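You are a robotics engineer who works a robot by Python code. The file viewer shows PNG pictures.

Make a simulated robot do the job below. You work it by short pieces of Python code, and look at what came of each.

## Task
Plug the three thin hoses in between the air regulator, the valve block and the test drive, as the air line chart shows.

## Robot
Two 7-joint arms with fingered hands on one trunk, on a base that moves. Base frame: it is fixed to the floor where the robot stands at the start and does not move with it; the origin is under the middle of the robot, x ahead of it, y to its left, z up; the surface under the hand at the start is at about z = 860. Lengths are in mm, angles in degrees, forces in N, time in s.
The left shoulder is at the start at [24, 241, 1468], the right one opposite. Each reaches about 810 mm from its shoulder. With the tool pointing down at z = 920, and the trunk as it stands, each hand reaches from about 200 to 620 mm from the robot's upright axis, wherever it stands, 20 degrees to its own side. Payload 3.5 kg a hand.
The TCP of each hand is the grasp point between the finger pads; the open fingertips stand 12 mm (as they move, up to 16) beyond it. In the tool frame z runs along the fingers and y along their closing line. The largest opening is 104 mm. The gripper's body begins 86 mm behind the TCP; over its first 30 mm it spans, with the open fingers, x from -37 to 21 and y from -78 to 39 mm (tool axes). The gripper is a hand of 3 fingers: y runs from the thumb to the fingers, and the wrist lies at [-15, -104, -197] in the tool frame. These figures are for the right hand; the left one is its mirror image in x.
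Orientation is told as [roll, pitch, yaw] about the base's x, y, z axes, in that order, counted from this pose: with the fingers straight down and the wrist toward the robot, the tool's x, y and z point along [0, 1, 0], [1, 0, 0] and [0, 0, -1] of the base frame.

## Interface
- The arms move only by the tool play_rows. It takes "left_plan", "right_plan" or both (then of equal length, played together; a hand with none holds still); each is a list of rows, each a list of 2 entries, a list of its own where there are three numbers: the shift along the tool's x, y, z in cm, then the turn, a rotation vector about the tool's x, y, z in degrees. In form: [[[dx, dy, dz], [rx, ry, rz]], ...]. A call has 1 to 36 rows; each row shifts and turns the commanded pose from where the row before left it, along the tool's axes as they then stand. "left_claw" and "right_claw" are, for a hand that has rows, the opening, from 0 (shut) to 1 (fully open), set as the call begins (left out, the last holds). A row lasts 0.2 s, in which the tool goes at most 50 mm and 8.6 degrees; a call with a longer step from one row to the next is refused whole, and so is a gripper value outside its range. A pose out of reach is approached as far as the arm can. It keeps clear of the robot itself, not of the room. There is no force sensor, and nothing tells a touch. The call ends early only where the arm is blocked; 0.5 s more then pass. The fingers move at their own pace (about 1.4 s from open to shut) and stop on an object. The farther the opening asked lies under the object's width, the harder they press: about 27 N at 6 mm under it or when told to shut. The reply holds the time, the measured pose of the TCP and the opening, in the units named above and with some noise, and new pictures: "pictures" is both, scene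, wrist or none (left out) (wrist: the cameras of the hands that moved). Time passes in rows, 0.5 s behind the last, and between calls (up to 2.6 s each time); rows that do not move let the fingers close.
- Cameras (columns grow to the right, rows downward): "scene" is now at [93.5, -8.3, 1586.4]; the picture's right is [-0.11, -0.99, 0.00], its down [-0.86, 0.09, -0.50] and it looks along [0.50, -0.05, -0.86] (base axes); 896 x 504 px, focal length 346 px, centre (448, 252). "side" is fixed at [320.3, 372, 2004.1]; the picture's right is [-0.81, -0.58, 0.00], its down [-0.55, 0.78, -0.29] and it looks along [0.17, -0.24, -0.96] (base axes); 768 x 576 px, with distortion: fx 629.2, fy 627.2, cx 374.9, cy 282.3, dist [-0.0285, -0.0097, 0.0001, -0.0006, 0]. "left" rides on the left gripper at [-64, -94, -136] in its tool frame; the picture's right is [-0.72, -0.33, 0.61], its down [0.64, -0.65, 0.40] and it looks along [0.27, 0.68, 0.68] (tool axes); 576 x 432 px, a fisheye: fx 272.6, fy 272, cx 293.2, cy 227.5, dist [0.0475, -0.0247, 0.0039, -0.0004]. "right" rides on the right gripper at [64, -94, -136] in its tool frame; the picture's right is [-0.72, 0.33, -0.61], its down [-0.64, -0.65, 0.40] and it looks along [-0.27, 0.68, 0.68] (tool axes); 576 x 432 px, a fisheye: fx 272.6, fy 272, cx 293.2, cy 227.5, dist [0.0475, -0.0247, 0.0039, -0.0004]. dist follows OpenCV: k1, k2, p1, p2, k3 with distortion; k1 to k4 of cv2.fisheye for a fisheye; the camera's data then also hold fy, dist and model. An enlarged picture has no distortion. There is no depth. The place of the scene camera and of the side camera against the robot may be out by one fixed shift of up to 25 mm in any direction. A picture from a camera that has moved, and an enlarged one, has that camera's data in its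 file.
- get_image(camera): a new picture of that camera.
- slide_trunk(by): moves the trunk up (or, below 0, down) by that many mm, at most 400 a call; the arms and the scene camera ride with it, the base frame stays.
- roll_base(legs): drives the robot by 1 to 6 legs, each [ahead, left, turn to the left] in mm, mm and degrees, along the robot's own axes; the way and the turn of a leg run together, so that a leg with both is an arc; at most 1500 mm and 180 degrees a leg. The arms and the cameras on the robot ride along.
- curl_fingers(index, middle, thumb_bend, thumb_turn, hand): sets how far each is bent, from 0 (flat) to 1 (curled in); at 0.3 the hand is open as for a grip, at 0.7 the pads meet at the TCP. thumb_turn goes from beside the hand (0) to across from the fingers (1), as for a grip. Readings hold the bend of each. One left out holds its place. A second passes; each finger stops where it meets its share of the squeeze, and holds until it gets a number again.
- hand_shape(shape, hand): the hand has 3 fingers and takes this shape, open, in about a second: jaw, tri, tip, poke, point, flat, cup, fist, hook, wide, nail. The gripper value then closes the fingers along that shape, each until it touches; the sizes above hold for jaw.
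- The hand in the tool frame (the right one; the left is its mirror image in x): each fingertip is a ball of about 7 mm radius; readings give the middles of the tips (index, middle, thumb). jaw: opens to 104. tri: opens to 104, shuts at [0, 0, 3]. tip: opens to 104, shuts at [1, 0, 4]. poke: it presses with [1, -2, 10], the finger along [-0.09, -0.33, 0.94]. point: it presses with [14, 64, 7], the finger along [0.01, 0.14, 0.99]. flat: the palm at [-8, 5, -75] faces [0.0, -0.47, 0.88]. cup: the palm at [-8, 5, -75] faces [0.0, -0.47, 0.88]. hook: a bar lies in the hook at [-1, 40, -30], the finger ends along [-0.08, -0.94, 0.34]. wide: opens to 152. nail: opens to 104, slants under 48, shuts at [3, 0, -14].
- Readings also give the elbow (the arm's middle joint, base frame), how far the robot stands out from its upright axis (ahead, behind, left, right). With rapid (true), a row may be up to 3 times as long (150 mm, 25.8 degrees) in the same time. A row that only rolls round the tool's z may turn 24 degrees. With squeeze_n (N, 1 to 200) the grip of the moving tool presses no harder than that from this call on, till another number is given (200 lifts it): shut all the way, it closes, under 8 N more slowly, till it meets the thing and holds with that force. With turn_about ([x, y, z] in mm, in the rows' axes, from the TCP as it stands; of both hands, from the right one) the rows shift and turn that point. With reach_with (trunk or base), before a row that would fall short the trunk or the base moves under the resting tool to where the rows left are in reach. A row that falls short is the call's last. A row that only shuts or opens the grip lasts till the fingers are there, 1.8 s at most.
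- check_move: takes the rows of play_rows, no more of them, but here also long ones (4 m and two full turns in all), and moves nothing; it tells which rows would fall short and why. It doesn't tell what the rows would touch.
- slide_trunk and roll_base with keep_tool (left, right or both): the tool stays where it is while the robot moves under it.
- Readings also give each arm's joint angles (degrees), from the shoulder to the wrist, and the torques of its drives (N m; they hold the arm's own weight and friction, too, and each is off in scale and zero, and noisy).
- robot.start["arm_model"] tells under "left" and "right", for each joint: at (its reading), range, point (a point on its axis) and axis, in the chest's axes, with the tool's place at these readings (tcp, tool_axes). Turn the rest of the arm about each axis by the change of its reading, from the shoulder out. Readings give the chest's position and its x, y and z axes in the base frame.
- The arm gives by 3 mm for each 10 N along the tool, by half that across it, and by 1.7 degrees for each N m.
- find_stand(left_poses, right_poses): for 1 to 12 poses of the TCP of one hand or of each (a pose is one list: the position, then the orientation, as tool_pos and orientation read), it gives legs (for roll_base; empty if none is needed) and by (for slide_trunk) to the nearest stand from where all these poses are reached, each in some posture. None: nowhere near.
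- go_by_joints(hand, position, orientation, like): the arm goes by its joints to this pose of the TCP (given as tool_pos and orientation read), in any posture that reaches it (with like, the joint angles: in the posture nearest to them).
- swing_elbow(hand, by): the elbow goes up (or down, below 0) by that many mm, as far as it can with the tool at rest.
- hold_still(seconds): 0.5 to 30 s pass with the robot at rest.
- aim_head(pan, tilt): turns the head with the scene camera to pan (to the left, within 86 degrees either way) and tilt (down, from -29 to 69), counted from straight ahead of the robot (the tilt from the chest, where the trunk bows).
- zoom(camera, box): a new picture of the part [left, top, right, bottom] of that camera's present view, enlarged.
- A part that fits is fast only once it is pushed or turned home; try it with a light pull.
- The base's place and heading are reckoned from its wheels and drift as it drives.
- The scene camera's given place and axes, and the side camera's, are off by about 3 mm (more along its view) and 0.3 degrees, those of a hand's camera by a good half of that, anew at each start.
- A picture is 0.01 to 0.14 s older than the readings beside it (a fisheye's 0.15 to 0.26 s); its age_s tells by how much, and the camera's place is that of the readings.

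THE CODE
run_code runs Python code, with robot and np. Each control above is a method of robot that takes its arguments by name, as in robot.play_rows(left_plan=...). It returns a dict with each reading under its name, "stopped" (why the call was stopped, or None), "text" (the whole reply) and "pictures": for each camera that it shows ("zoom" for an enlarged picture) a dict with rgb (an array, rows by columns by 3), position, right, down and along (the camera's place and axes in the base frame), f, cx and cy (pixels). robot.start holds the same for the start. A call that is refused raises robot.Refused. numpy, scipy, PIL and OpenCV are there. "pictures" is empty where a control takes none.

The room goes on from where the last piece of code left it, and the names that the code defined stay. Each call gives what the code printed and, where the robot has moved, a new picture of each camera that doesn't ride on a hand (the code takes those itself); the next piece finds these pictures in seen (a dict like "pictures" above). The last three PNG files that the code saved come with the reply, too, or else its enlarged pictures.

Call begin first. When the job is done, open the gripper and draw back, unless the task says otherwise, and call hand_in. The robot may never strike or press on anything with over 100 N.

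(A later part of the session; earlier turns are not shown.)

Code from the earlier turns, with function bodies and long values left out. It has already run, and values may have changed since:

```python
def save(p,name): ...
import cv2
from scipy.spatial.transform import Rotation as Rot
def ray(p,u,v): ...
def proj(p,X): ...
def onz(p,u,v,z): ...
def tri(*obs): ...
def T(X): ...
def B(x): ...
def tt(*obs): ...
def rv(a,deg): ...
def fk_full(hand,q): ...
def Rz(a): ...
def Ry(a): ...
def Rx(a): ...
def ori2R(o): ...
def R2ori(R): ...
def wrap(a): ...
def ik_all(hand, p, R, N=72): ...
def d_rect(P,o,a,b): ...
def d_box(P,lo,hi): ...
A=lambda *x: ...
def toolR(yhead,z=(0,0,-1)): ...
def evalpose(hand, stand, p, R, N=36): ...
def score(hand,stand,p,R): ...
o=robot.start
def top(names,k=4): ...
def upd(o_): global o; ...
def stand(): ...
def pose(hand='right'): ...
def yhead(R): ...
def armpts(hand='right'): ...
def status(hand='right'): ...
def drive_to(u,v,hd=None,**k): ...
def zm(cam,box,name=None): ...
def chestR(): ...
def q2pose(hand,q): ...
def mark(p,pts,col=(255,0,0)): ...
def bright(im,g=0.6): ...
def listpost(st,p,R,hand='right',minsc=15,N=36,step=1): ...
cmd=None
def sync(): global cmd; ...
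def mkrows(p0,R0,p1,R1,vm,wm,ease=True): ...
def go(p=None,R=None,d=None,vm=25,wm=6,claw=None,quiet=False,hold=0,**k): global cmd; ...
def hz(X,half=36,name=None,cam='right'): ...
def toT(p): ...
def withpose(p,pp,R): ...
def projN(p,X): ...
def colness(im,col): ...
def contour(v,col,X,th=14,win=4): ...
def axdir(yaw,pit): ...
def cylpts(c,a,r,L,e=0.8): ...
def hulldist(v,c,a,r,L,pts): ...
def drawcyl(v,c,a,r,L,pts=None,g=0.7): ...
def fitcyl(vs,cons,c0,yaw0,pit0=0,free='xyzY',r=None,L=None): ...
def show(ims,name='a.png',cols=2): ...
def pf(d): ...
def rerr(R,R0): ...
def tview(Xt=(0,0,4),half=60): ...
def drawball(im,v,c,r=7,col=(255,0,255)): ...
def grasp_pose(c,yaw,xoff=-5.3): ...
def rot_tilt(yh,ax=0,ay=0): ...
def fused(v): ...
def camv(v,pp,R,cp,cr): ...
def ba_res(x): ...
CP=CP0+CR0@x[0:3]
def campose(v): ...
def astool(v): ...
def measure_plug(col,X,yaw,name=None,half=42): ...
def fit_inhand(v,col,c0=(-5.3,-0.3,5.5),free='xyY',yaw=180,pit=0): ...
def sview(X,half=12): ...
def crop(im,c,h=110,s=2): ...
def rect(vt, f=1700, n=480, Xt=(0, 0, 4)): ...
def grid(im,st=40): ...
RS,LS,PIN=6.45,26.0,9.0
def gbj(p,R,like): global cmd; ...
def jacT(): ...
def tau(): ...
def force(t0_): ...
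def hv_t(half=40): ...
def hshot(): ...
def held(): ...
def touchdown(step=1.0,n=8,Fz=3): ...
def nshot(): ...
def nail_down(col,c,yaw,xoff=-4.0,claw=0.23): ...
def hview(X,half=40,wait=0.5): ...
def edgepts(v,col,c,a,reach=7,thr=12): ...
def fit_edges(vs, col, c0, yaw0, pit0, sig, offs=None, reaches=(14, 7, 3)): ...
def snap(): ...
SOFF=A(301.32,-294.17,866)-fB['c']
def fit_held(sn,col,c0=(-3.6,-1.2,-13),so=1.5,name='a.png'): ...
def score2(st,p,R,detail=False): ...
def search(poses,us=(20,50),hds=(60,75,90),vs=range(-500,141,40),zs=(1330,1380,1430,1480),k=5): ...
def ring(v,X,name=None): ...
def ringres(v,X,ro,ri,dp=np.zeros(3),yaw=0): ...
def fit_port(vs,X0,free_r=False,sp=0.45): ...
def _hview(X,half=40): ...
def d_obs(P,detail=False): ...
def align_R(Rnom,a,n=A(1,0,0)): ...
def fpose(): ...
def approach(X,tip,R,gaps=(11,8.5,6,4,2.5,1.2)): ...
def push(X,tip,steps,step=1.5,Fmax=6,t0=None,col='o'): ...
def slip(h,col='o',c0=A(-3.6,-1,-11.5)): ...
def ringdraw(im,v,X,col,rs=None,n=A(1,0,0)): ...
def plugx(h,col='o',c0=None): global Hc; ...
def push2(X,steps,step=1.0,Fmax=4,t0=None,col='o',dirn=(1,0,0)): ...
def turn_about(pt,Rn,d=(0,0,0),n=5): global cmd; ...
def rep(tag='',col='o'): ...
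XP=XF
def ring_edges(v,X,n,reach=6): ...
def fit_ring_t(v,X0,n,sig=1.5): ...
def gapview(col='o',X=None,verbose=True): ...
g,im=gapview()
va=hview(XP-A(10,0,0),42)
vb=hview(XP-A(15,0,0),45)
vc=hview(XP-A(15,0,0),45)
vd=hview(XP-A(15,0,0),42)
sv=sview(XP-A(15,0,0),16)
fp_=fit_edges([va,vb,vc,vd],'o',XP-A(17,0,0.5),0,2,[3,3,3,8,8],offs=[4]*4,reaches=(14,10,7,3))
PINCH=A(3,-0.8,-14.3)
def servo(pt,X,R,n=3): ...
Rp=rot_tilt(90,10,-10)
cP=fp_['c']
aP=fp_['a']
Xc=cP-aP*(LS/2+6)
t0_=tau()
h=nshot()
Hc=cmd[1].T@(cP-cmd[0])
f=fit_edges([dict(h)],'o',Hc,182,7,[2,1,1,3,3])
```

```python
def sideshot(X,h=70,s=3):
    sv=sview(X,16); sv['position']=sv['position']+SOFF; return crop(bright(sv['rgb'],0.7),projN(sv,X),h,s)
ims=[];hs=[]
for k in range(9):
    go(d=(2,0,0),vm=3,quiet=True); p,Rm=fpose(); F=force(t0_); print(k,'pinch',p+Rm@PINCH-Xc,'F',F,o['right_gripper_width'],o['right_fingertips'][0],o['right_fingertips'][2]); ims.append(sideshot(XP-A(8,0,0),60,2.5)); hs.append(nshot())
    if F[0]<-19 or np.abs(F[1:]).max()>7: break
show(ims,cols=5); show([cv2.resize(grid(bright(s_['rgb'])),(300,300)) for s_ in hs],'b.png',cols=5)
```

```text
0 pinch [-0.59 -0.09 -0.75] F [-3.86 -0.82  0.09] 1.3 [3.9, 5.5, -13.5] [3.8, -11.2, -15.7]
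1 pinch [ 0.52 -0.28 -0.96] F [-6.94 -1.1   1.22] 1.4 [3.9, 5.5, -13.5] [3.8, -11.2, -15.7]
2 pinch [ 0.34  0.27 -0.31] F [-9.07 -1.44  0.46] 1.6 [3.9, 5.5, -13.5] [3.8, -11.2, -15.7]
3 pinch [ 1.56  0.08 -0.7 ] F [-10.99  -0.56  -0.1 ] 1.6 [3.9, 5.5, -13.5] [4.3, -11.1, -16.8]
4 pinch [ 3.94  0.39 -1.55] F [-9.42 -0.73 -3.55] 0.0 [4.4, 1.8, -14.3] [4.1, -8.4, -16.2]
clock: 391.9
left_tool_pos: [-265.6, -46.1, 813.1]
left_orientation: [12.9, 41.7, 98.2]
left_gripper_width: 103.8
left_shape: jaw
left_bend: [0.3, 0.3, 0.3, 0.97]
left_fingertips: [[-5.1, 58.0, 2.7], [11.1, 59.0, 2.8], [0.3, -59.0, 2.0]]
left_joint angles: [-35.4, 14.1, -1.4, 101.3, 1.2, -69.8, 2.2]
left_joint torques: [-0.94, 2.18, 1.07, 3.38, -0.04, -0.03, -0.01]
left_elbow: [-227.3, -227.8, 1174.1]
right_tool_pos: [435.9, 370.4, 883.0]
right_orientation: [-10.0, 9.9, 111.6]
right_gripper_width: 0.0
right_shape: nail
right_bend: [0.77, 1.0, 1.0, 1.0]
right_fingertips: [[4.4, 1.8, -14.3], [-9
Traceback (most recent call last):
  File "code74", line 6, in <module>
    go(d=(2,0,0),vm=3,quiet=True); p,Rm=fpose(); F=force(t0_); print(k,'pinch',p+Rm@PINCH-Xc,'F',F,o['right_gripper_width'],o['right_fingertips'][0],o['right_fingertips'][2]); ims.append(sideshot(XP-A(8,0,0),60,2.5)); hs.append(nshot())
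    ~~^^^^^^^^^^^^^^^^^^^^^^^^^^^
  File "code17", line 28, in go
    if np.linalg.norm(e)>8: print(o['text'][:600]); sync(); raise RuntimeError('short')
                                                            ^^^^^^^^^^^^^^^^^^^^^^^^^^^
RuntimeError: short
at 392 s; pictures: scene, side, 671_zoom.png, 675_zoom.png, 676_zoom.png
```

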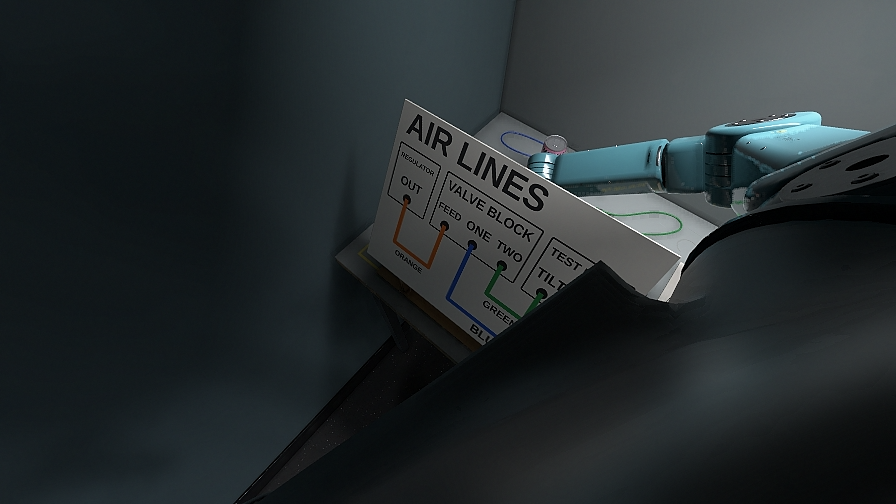

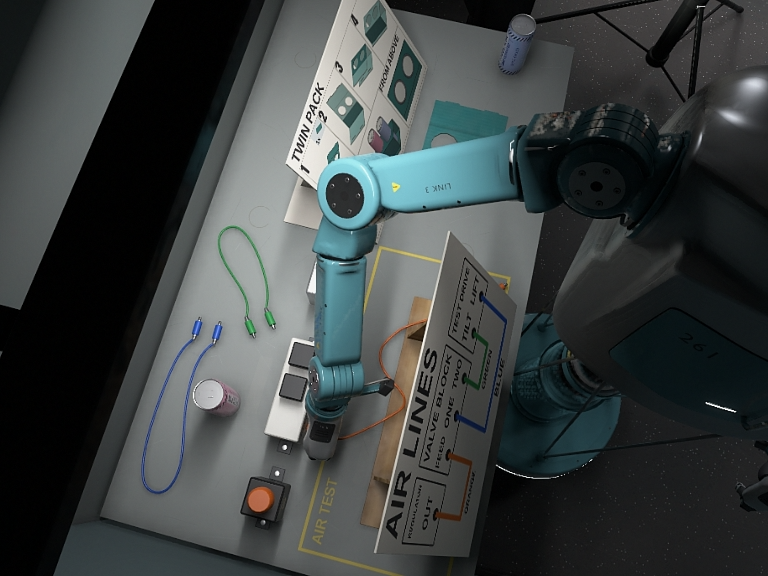

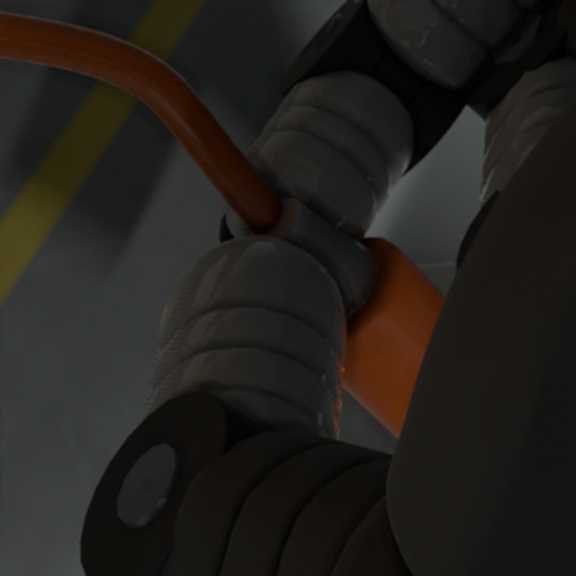

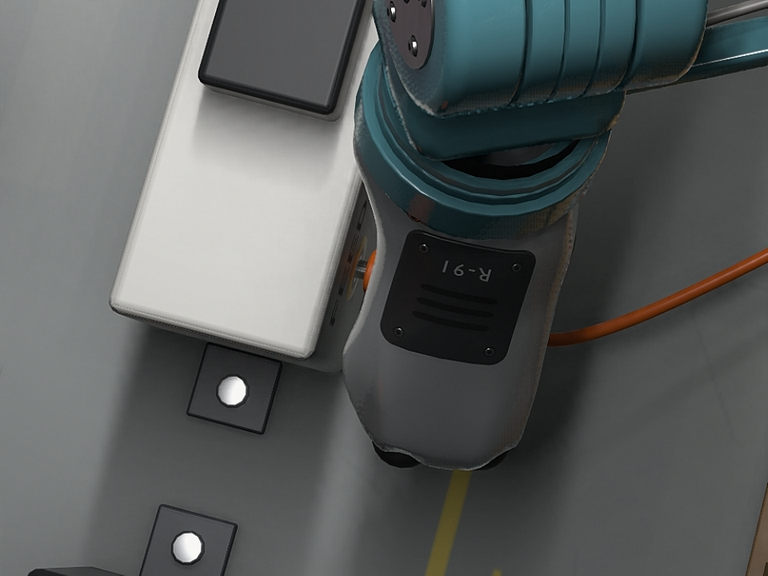

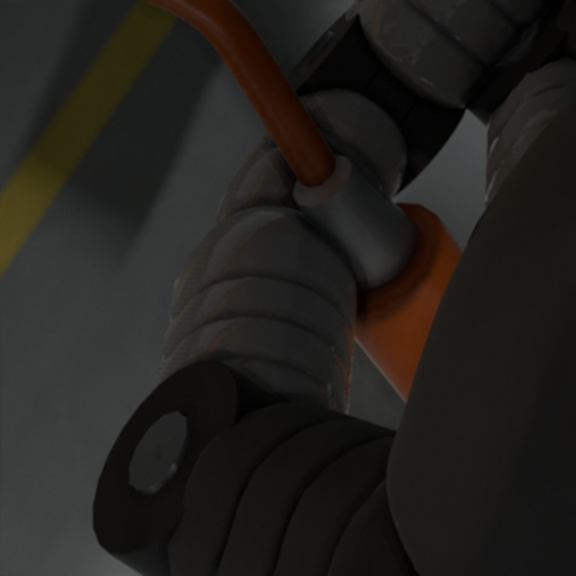

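```python
go0=go
def go(*a,**k):
    # as before, but a lag under load is not taken for a short move
    global cmd
    lim=k.pop('lim',8)
    p=a[0] if len(a)>0 else k.pop('p',None); R=a[1] if len(a)>1 else k.pop('R',None)
    d=k.pop('d',None); vm=k.pop('vm',25); wm=k.pop('wm',6); claw=k.pop('claw',None); quiet=k.pop('quiet',False); hold=k.pop('hold',0)
    p0,R0=cmd; p1=p0.copy() if p is None else A(*p)
    if d is not None: p1=p1+A(*d)
    R1=R0 if R is None else (toolR(R) if np.isscalar(R) else R)
    rows=mkrows(p0,R0,p1,R1,vm,wm)+[[[0,0,0],[0,0,0]]]*hold
    for i in range(0,len(rows),36):
        kw=dict(k)
        if claw is not None: kw['right_claw']=claw
        upd(robot.play_rows(right_plan=rows[i:i+36],**kw))
        if o.get('stopped'): sync(); status(); raise RuntimeError('stopped')
    cmd=(p1,R1); pm,Rm=pose(); e=pm-p1; er=np.degrees(Rot.from_matrix(Rm@R1.T).as_rotvec())
    if not quiet: print('err',e,er); status()
    if np.linalg.norm(e)>lim: print(e,o['text'][-400:]); raise RuntimeError('lag')
    return e
cmd=(cmd[0]+A(8.3,0,0),Rp)
print(go(d=(-9,0,0),vm=3,quiet=True,hold=1),force(t0_))
print(go(claw=0.22,hold=4,quiet=True),force(t0_))
p,Rm=fpose(); cmd=(p,Rp); h=nshot()
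go(d=(0,0,35),vm=8,quiet=True)
go((545,248,925),quiet=True); vc=hview(XP-A(15,0,0),45)
go((560,205,965),rot_tilt(90,0,0),quiet=True); vd=hview(XP-A(15,0,0),42)
go((545,120,965),quiet=True); status()
show([bright(h['rgb']),bright(vc['rgb']),bright(vd['rgb'])],cols=3); show([sideshot(XP-A(15,0,0),120,3)],'b.png')
```

```text
[-1.85 -1.58  1.5 ] [-0.9  -1.9   0.41]
[-1.17 -0.67  1.  ] [-0.26 -0.54  1.28]
right tcp [546.   118.67 964.8 ] yhead 90.0 zax [   0.   -0. -100.] w 23.3 q [7.5, 82.1, -54.8, 101.4, 32.0, -11.3, 42.8] 
   elbow [ 570.14 -178.29 1365.92] wrist [ 561.47   15.14 1163.72] clear up (133, 'chart') fore (99, 'chart') cam (68, 'rib') stand [  34.92  -90.47   75.2  1428.6 ] t 402.1
at 402 s; pictures: scene, side, a.png, b.png
```

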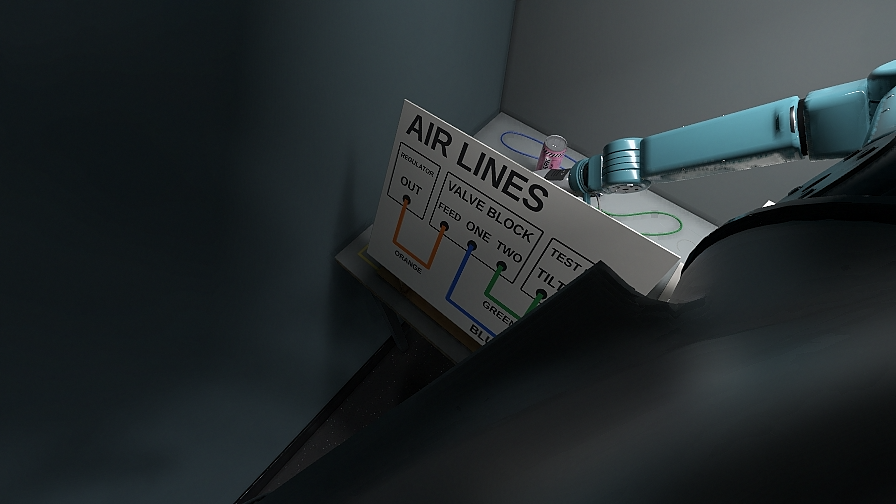

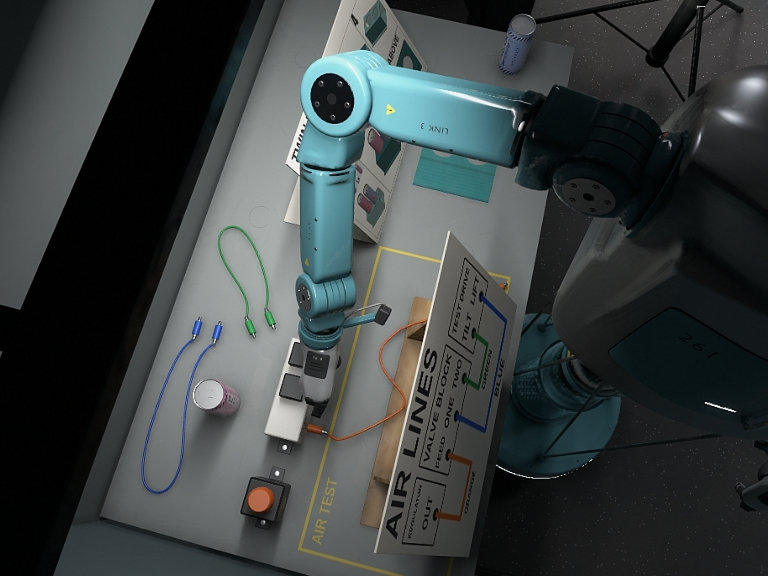

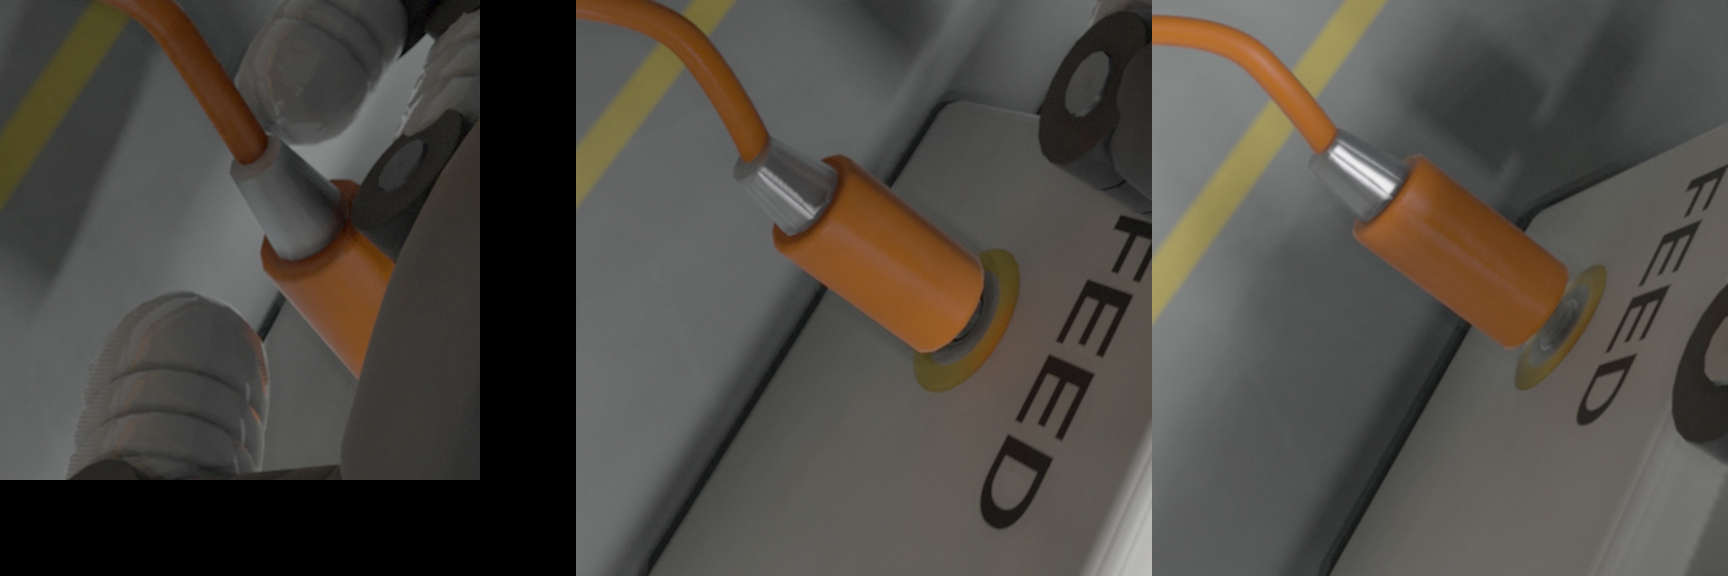

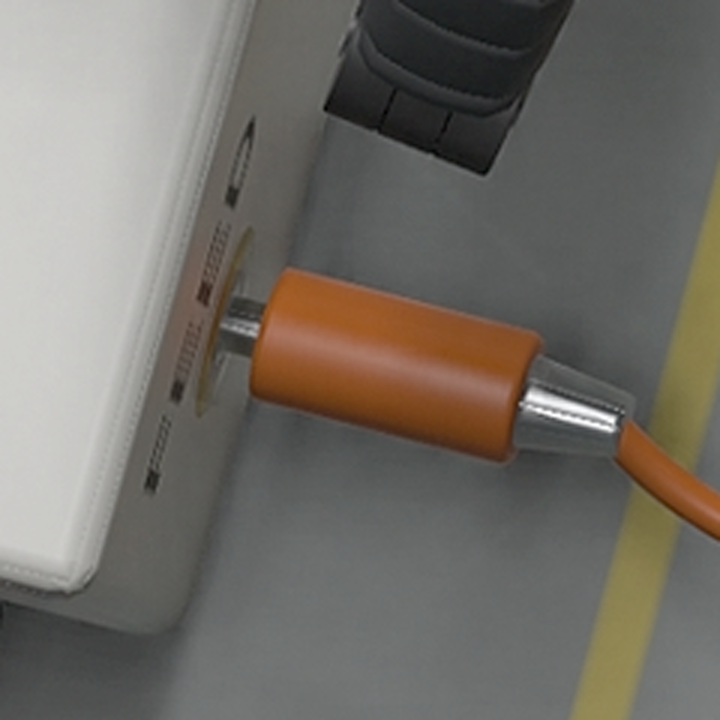

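```python
fp_=fit_edges([vc,vd],'o',XP-A(16.5,0,-2.5),0,-10,[3,3,3,8,8],offs=[4]*2,reaches=(20,14,10,7,3))
cP=fp_['c']; aP=fp_['a']; XP=A(567.8,189.7,899.9)
Rp=rot_tilt(90,10,-8); Xc=cP-aP*(LS/2-3.5); print(Xc)
go(Xc-Rp@PINCH+A(0,0,45),Rp,vm=20,wm=4,claw=0.22,quiet=True)
print(servo(PINCH,Xc,Rp)); t0_=tau()
h=nshot(); p,Rm=fpose(); a_=Rm.T@aP; Y0=np.degrees(np.arctan2(a_[1],a_[0]))%360; P0=np.degrees(np.arcsin(a_[2])); f=fit_edges([dict(h)],'o',Rm.T@(cP-p),Y0,P0,[1,1,1,2,2]); print('at pinch',f['c']+f['a']*((3-f['c'][0])/f['a'][0]))
show(fp_['ims']+f['ims'],cols=3)
```

```text
c [550.91 189.9  901.21] Y -0.4 P -2.9 tip [572.88 189.75 900.08] sd [0.4  0.27 0.49 0.18 0.69] n [260, 263] med [0.18, 0.37]
[541.43 189.96 901.7 ]
[ 0.04 -0.35  0.55]
c [ -6.31  -0.04 -11.81] Y 181.0 P 9.9 tip [-27.97  -0.42  -8.02] sd [0.15 0.21 0.27 0.72 0.85] n [252] med [0.24]
at pinch [  3.     0.12 -13.45]
at 409 s; pictures: scene, side, a.png
```

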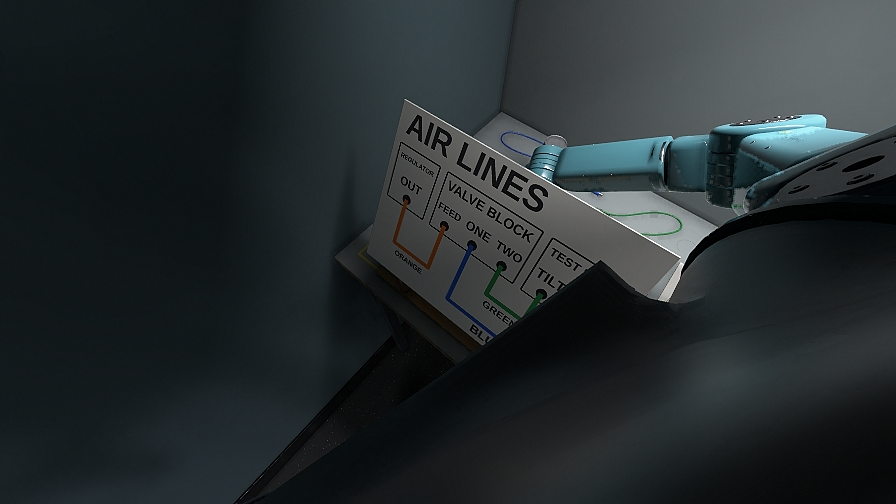

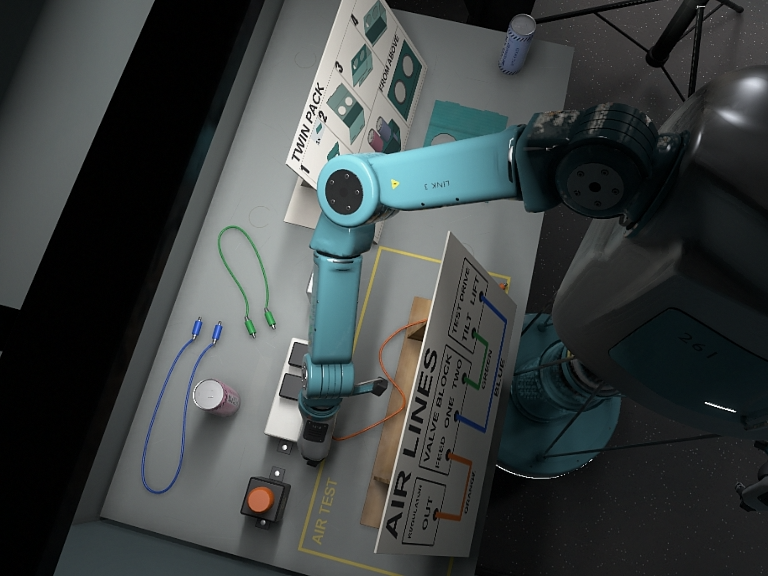

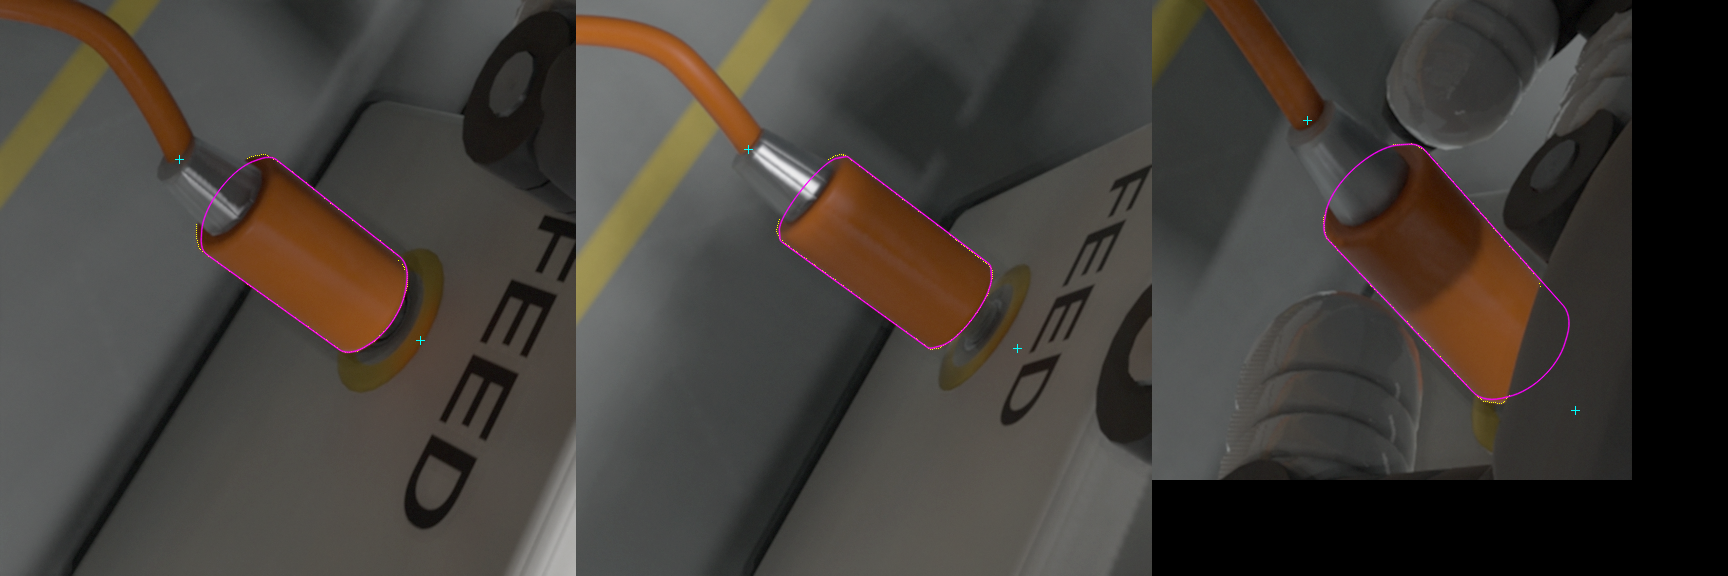

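```python
LS=26.6
go(d=(0.3,0.7,-0.9),vm=3,quiet=True); t0_=tau()
go(claw=0.0,squeeze_n=8,hold=4,quiet=True); print(o['right_gripper_width'],o['right_fingertips'],force(t0_))
go(d=(1,0,-1.2),vm=3,quiet=True)
go(claw=0.0,squeeze_n=200,hold=2,quiet=True); print(o['right_gripper_width'],o['right_fingertips'],force(t0_))
def inhand(h,col,c0,Y0,P0):
    import io,contextlib
    with contextlib.redirect_stdout(io.StringIO()): return fit_edges([dict(h)],col,c0,Y0,P0,[3,1,1,1.5,1.5],reaches=(14,10,7,3))
f=dict(c=A(-6,-0.8,-12.8),Y=180.5,P=8); hs=[]
for k in range(8):
    go(d=(2.5,0,0),vm=3,quiet=True,lim=25); p,Rm=fpose(); F=force(t0_); h=nshot(); f=inhand(h,'o',f['c'],180.5,8); hs.append(f['ims'][0])
    print(k,'front',p+Rm@(f['c']+f['a']*LS/2)-XP,'c',f['c'],'F',F,o['right_gripper_width'])
    if F[0]<-21 or np.abs(F[1:]).max()>7 or o['right_gripper_width']<1: break
show([cv2.resize(i,(360,360)) for i in hs],cols=4)
```

```text
7.8 [[2.9, 10.1, -14.2], [-9.1, -3.7, -56.2], [2.8, -12.9, -15.5]] [ 0.78  1.17 -1.28]
6.5 [[4.0, 9.1, -14.7], [-8.7, -2.7, -57.9], [2.8, -12.1, -16.4]] [-2.67  0.47 -0.06]
0 front [-3.48  0.45  0.32] c [ -4.7   -0.68 -13.39] F [-5.18  1.19 -1.28] 6.4
1 front [-3.88  0.43 -0.12] c [ -4.06  -1.03 -13.62] F [-8.87  1.34 -0.94] 6.4
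2 front [-3.74  0.65  0.45] c [ -3.46  -1.34 -13.81] F [-12.11   0.82  -0.23] 6.4
3 front [-3.52  0.65  0.36] c [ -2.98  -1.62 -14.04] F [-15.67   1.18  -0.95] 6.3
4 front [ 1.11  0.2  -0.24] c [ -3.37  -1.54 -13.87] F [-13.7    0.77  -1.33] 6.3
5 front [ 1.25  0.46 -0.72] c [ -3.08  -1.62 -13.77] F [-17.59  -0.45  -1.16] 6.2
6 front [ 0.68  0.48 -0.39] c [ -2.39  -1.63 -13.68] F [-20.56   1.77  -4.62] 5.9
7 front [ 0.92  0.13 -0.86] c [ -1.72  -1.77 -13.71] F [-24.37   0.33  -3.39] 5.8
at 421 s; pictures: scene, side, a.png
```

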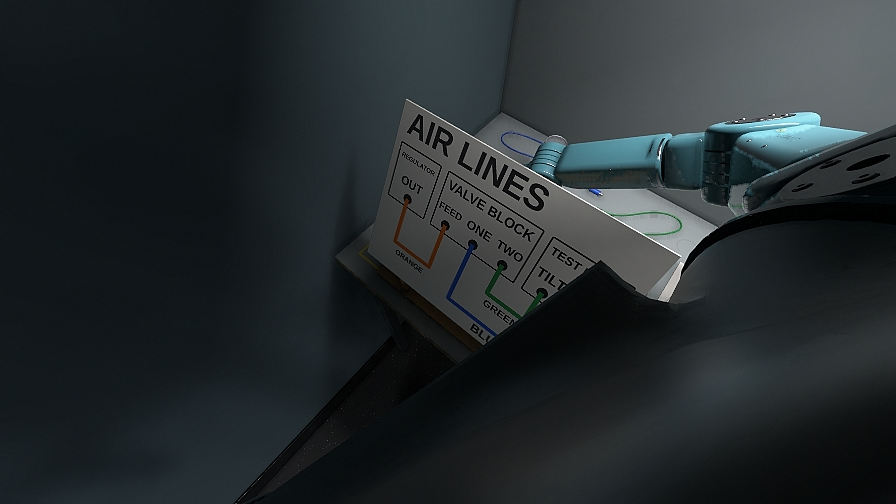

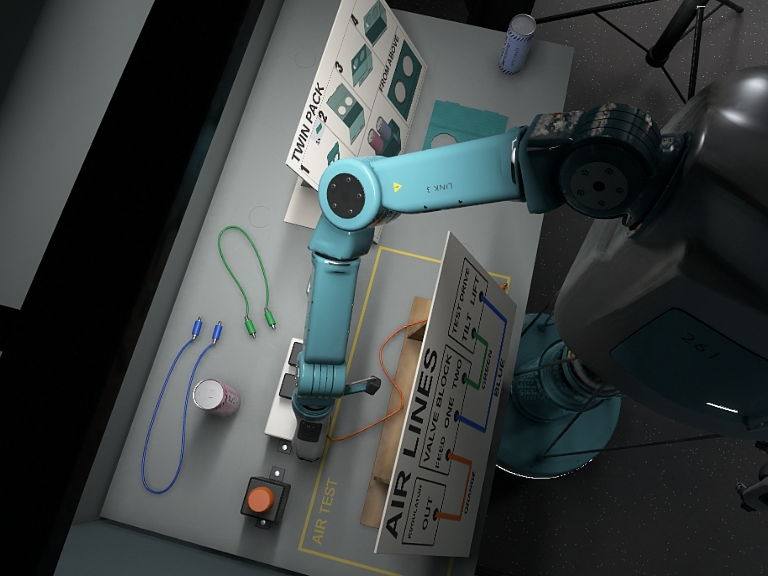

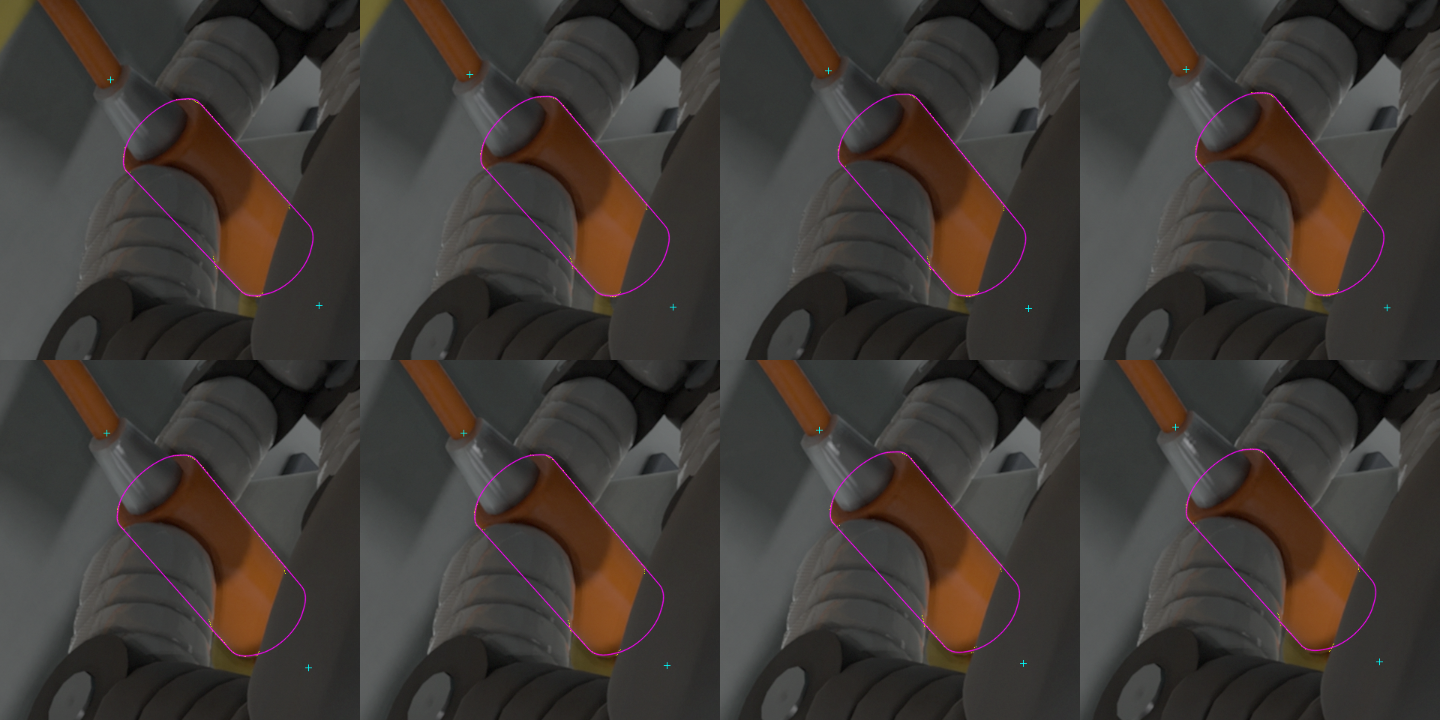

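```python
def unload_and_pull(col,f,Y0=180.5,P0=8,pull=4):
    for k in range(14):
        F=force(t0_)
        if F[0]>pull: break
        st_=-min(6,max(1.5,(pull+0.5-F[0])/1.8)); go(d=(st_,0,0),vm=3,quiet=True,lim=25,hold=1)
    p,Rm=fpose(); h=nshot(); f=inhand(h,col,f['c'],Y0,P0); F=force(t0_); print('pull',F,'front',p+Rm@(f['c']+f['a']*LS/2)-XP)
    go(d=(F[0]/1.8,0,0),vm=3,quiet=True,lim=25); print(force(t0_))
unload_and_pull('o',f)
go(claw=0.22,hold=4,quiet=True)
go(d=(-4,0,0),vm=4,quiet=True); go(d=(0,0,40),vm=8,quiet=True)
go((545,248,930),quiet=True); vc=hview(XP-A(13,0,0),45)
go((550,205,965),rot_tilt(90,0,0),quiet=True)
go((545,120,965),quiet=True); status()
show([bright(vc['rgb']),sideshot(XP-A(15,0,0),96,3)])
```

```text
pull [ 4.59  1.39 -0.93] front [-1.46  0.65  0.17]
[ 2.32  3.32 -4.27]
right tcp [546.52 120.83 964.8 ] yhead 89.9 zax [   0.    0. -100.] w 23.9 q [3.3, 81.3, -49.9, 101.0, 34.8, -11.6, 39.1] 
   elbow [ 567.51 -181.4  1360.79] wrist [ 560.6    14.76 1161.13] clear up (130, 'chart') fore (98, 'chart') cam (69, 'rib') stand [  34.92  -90.47   75.2  1427.6 ] t 434.8
at 435 s; pictures: scene, side, a.png
```

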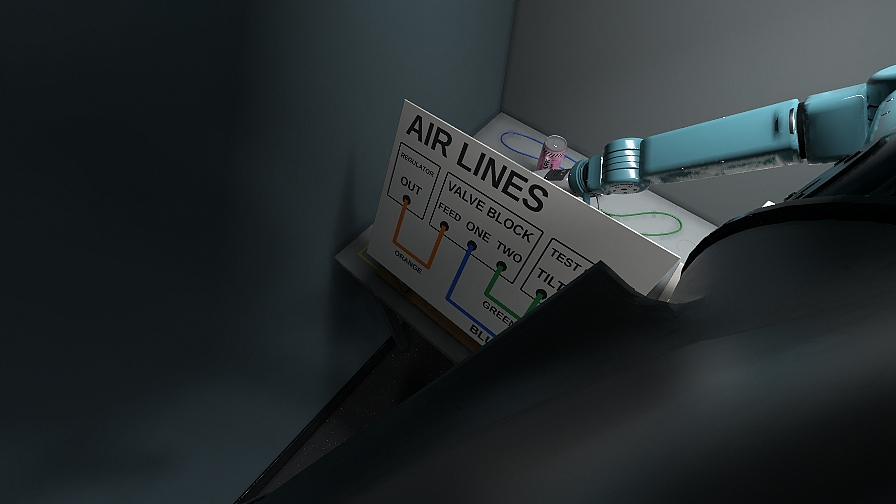

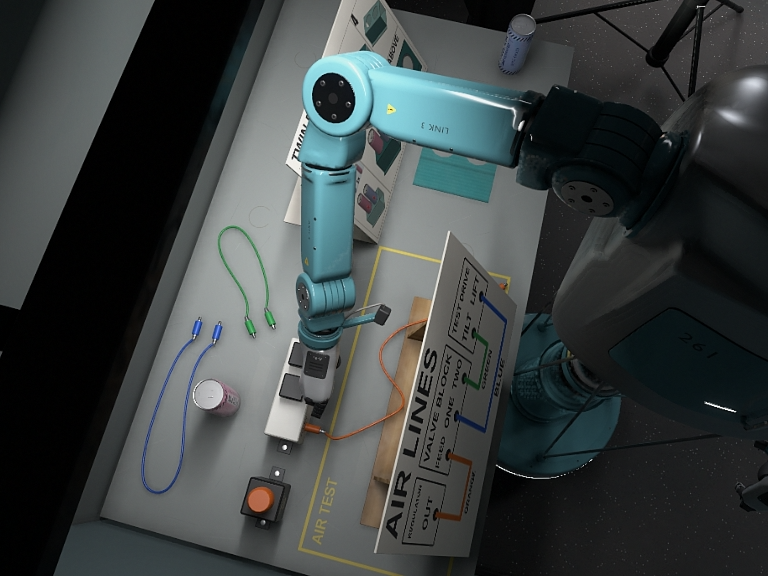

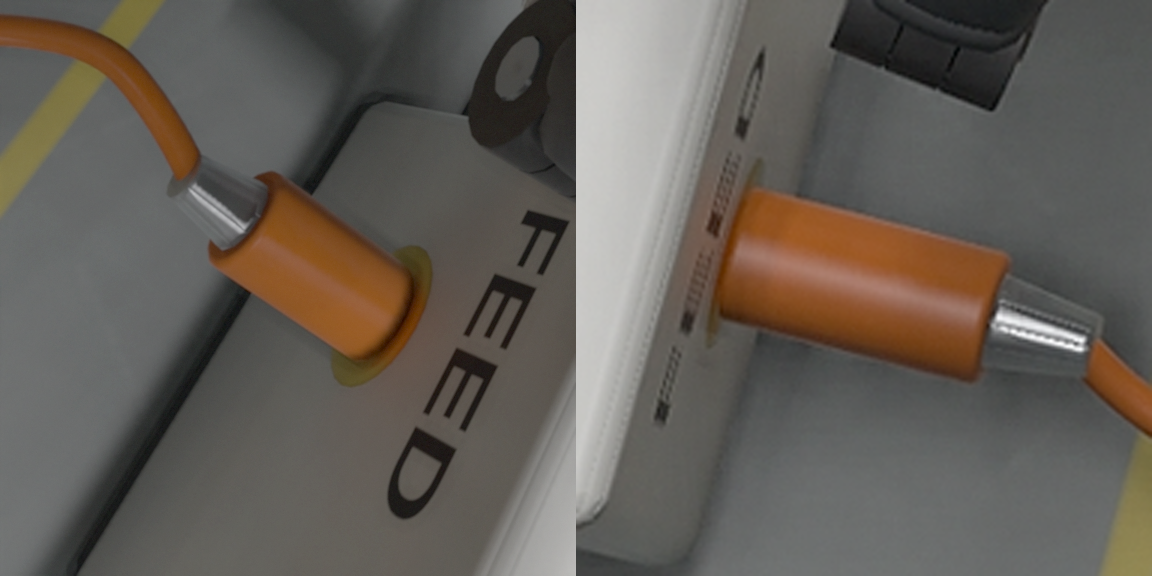

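```python
go((565,110,1050),rot_tilt(90,8,0),quiet=True); status()
go((565,150,1120),rot_tilt(90,8,0)); 
drive_to(35,-330); sync(); status()
go((480,-170,1120),90)
drive_to(25,-540,keep_tool='right'); sync(); status()
z=zm('scene',[300,170,560,340],'a.png')
```

```text
right tcp [ 565.46  110.22 1049.7 ] yhead 89.9 zax [  0. -14. -99.] w 23.9 q [14.4, 94.0, -51.3, 109.5, 73.0, -24.4, 11.4] 
   elbow [ 573.99 -186.67 1430.21] wrist [ 580.04   34.88 1259.13] clear up (164, 'chart') fore (121, 'chart') cam (61, 'chart') stand [  34.92  -90.47   75.2  1427.6 ] t 436.2
err [ 0.83  1.62 -0.2 ] [-0.2  -0.1  -0.09]
right tcp [ 565.83  151.62 1119.8 ] yhead 89.9 zax [  0. -14. -99.] w 23.9 q [20.9, 93.5, -41.9, 110.8, 81.4, -39.6, 7.4] 
   elbow [ 574.44 -184.14 1433.91] wrist [ 580.26   75.28 1328.79] clear up (165, 'chart') fore (151, 'chart') cam (76, 'chart') stand [  34.92  -90.47   75.2  1427.6 ] t 437.5
right tcp [ 566.27  -81.25 1119.9 ] yhead 89.9 zax [  0. -14. -99.] w 23.9 q [21.0, 93.4, -41.9, 110.7, 81.3, -39.7, 7.4] 
   elbow [ 575.16 -417.06 1434.46] wrist [ 581.2  -157.35 1330.07] clear up (267, 'wallB') fore (161, 'chart') cam (90, 'chart') stand [  39.84 -318.74   75.1  1428.8 ] t 439.6
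err [0.02 0.23 0.6 ] [-0.3  0.2 -0.2]
right tcp [ 480.02 -169.77 1120.6 ] yhead 89.8 zax [  -0.   -1. -100.] w 23.9 q [37.0, 112.1, -78.2, 139.0, 31.1, -20.2, 54.9] 
   elbow [ 545.76 -478.96 1502.41] wrist [ 494.62 -273.87 1318.84] clear up (296, 'wallB') fore (167, 'chart') cam (140, 'chart') stand [  39.78 -319.15   75.2  1428.5 ] t 441.7
right tcp [ 479.57 -166.8  1121.6 ] yhead 89.8 zax [  -0.   -1. -100.] w 23.9 q [43.7, 67.2, -52.0, 104.6, 59.6, -52.8, 21.8] 
   elbow [ 551.75 -543.71 1338.67] wrist [ 495.96 -270.09 1318.6 ] clear up (193, 'twinB') fore (164, 'chart') cam (137, 'chart') stand [  23.37 -542.12   75.3  1428.3 ] t 447.0
at 447 s; pictures: scene, side, a.png
```

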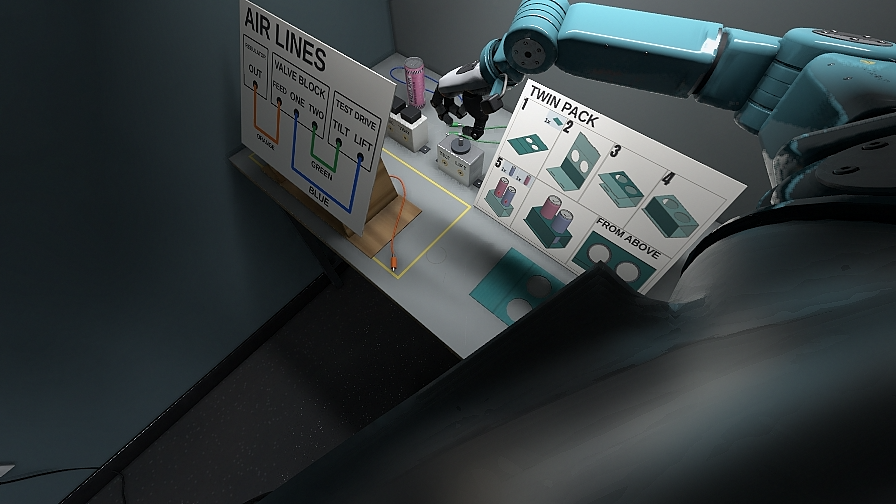

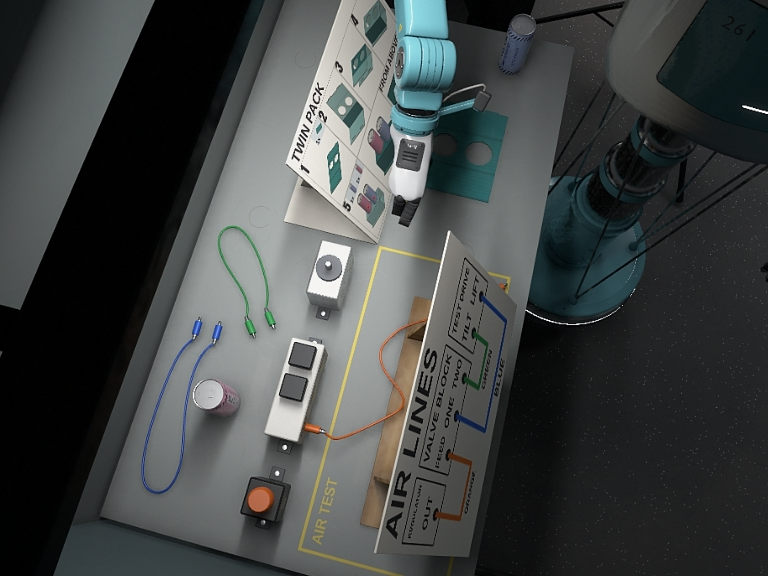

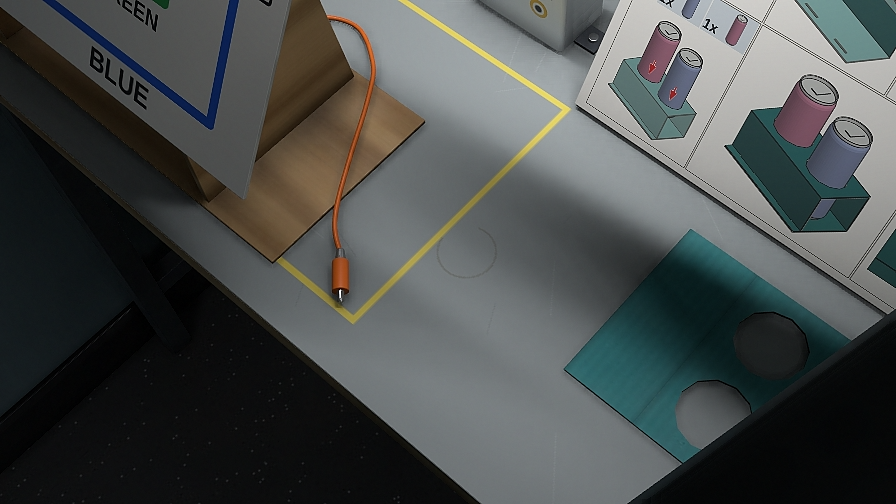

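```python
HS=[((3,30,-15),11),((-9,25,-32),11),((-9,50,-35),12),((5,50,-35),12),((-12,38,-70),19),((8,38,-70),19),((-8,0,-100),33),((0,-35,-22),11),((-3,-50,-70),27),((-12,-55,-130),43),((-15,-104,-197),60),(tuple(CP),28),(tuple((CP+A(-12,-75,-150))/2),18)]
def hand_clear(p,R,skip=('table',)):
    best=(999,'')
    for c,r_ in HS:
        for k,v in d_obs((A(*p)+R@A(*c))[None],True).items():
            if k in skip or k=='prop': continue
            if v-r_<best[0]: best=(round(v-r_,1),k,c)
    return best
zT=toT(z); print('B',onz(zT,341,274,866),onz(zT,340,303,866),'plank',onz(zT,275,262,866),onz(zT,424,121,866))
o_,d_=ray(zT,245,198); print('corner',o_+d_*(-101-o_[1])/d_[1])
Bc=onz(zT,341,274,866)
for yh,ay in ((145,0),(145,20),(145,30),(160,30)):
    R=rot_tilt(yh,0,ay); p=Bc-R@A(0,0,5); print(yh,ay,R[:,2],hand_clear(p,R),score2(stand(),p,R))
```

```text
B [ 290.36 -145.24  866.  ] [ 272.56 -161.87  866.  ] plank [265.39 -99.89 866.  ] [435.86 -96.55 866.  ]
corner [ 261.72 -101.    961.65]
145 0 [ 0.  0. -1.] (-4.4, 'chart', (-12, 38, -70)) (np.float64(40.71722371162784), (array([  59.,   25., -115.,   52.,  149.,  -23.,  -88.]), array([ 423., -381., 1271.]), 41, 15))
145 20 [-0.2  -0.28 -0.94] (-6.1, 'chart', (8, 38, -70)) (-99, None)
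145 30 [-0.29 -0.41 -0.87] (-0.7, 'chart', (8, 38, -70)) (-99, None)
160 30 [-0.17 -0.47 -0.87] (-5.7, 'chart', (8, 38, -70)) (-99, None)
at 447 s; pictures: none, as the robot has not moved
```

```python
for yh,ay in ((133,-20),(133,-30),(145,-25),(145,-35)):
    R=rot_tilt(yh,0,ay); p=Bc-R@A(0,0,5); print(yh,ay,R[:,2],hand_clear(p,R),score2(stand(),p,R))
for c,yh,ay in (((400,-215,866),165,-20),((430,-225,866),185,-15),((430,-225,866),200,-10)):
    R=rot_tilt(yh,0,ay); p=A(*c)-R@A(0,0,5); print(c,yh,hand_clear(p,R),score2(stand(),p,R))
for c,yh in (((430,-225,866),0),((430,-225,866),15),((430,-225,866),-15)):
    R=toolR(yh); p=A(*c)-R@A(-4,0,-13); print(c,yh,hand_clear(p,R),score('right',stand(),p,R))
```

```text
133 -20 [ 0.25  0.23 -0.94] (10.1, 'chart', (-12, 38, -70)) (np.float64(96.20398807111224), (array([  9.,  13., -24.,  76.,  30., -40., -53.]), array([ 336., -527., 1140.]), 96, 36))
133 -30 [ 0.37  0.34 -0.87] (22.5, 'chart', (-12, 38, -70)) (np.float64(81.43505182920023), (array([  54.,   29., -116.,   78.,  -17.,  -33.,   65.]), array([ 437., -407., 1256.]), 120, 31))
145 -25 [ 0.24  0.35 -0.91] (24.8, 'chart', (-12, 38, -70)) (np.float64(99.47912012126991), (array([  9.,  14., -22.,  75.,  41., -40., -75.]), array([ 337., -531., 1140.]), 101, 37))
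145 -35 [ 0.33  0.47 -0.82] (37.7, 'chart', (-12, 38, -70)) (np.float64(78.95365712365653), (array([  3.,  10., -18.,  77.,  36., -32., -83.]), array([ 313., -555., 1131.]), 85, 33))
(400, -215, 866) 165 (82.2, 'twinF', (-15, -104, -197)) (np.float64(79.91600368920868), (array([  31.,   46.,  -69.,   66.,  117.,  -34., -117.]), array([ 486., -512., 1239.]), 80, 47))
(430, -225, 866) 185 (35.9, 'twinF', (np.float64(65.4145387940944), np.float64(-97.22119814614142), np.float64(-138.90028698523088))) (np.float64(37.35122678815682), (array([  50.,   39.,  -99.,   41.,  145.,  -55., -146.]), array([ 470., -440., 1263.]), 37, 19))
(430, -225, 866) 200 (25.5, 'twinF', (np.float64(65.4145387940944), np.float64(-97.22119814614142), np.float64(-138.90028698523088))) (-99, None)
(430, -225, 866) 0 (38.8, 'chart', (np.float64(65.4145387940944), np.float64(-97.22119814614142), np.float64(-138.90028698523088))) (np.float64(73.17203757750133), (array([  51.63,   27.67, -106.58,   66.09,   36.64,  -74.47,  143.48]), array([ 427.39, -405.83, 1248.15]), np.float64(73.17203757750133), np.float64(28.517987440252227)))
(430, -225, 866) 15 (53.2, 'twinF', (-9, 50, -35)) (np.float64(100.03613289229023), (array([  49.99,   32.31, -105.89,   72.83,   26.24,  -70.38,  136.08]), array([ 445.58, -423.91, 1248.92]), np.float64(100.03613289229023), np.float64(35.917154933932125)))
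(430, -225, 866) -15 (37.3, 'chart', (np.float64(65.4145387940944), np.float64(-97.22119814614142), np.float64(-138.90028698523088))) (np.float64(45.794967002879176), (array([  61.33,   18.94, -127.19,   57.35,   62.59,  -69.04,  155.17]), array([ 397.88, -362.8 , 1272.64]), np.float64(45.794967002879176), np.float64(16.82865598548733)))
at 447 s; pictures: none, as the robot has not moved
```

```python
go((420,-230,1020),rot_tilt(115,0,-15),quiet=True); status()
upd(robot.hand_shape(shape='tip',hand='right'))
Rb=rot_tilt(138,0,-33); TIPP=A(0.3,-0.3,3.5)
go((325,-205,905),Rb,claw=0.25); print(hand_clear(*cmd))
p=Bc+A(5,-12,32)-Rb@TIPP; print(hand_clear(p,Rb)); go(p,Rb,vm=12); 
dB=measure_plug('o',Bc,223); r=robot.get_image(camera='right')['pictures']['right']
z=hz(A(280,-125,920),45,None,'scene')
show([dB['im'],bright(r['rgb'])]); save(z,'b.png')
```

```text
right tcp [ 421.84 -228.97 1019.6 ] yhead 115.1 zax [ 23.  11. -97.] w 23.9 q [27.9, 68.2, -59.7, 114.6, 32.7, -38.1, 15.8] 
   elbow [ 544.72 -575.4  1314.16] wrist [ 432.86 -338.72 1214.91] clear up (176, 'twinB') fore (181, 'twinB') cam (226, 'chart') stand [  23.43 -542.25   75.3  1428.3 ] t 448.8
err [ 2.65 -0.45 -1.  ] [0.13 0.15 0.3 ]
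right tcp [ 327.65 -205.45  904.  ] yhead 138.3 zax [ 36.  41. -84.] w 24.8 q [17.2, 45.4, -63.6, 97.1, -4.3, -27.0, 7.6] 
   elbow [ 473.7  -554.35 1210.61] wrist [ 342.17 -345.82 1077.95] clear up (167, 'twinF') fore (169, 'table') cam (98, 'table') stand [  23.43 -542.25   75.3  1428.3 ] t 451.8
(69.2, 'chart', (-9, 50, -35))
(25.8, 'chart', (-9, 50, -35))
err [ 1.55  1.6  -1.7 ] [0.13 0.15 0.2 ]
right tcp [ 295.58 -156.67  899.4 ] yhead 138.2 zax [ 36.  41. -84.] w 25.1 q [23.9, 36.5, -66.5, 89.0, -0.4, -29.0, 4.4] 
   elbow [ 445.17 -511.01 1194.74] wrist [ 310.01 -297.97 1073.38] clear up (183, 'can2') fore (146, 'chart') cam (93, 'table') stand [  23.43 -542.25   75.3  1428.3 ] t 453.3
plug [ 289.84 -145.07  866.  ] 224.9 med 0.38
at 454 s; pictures: scene, side, a.png, b.png
```

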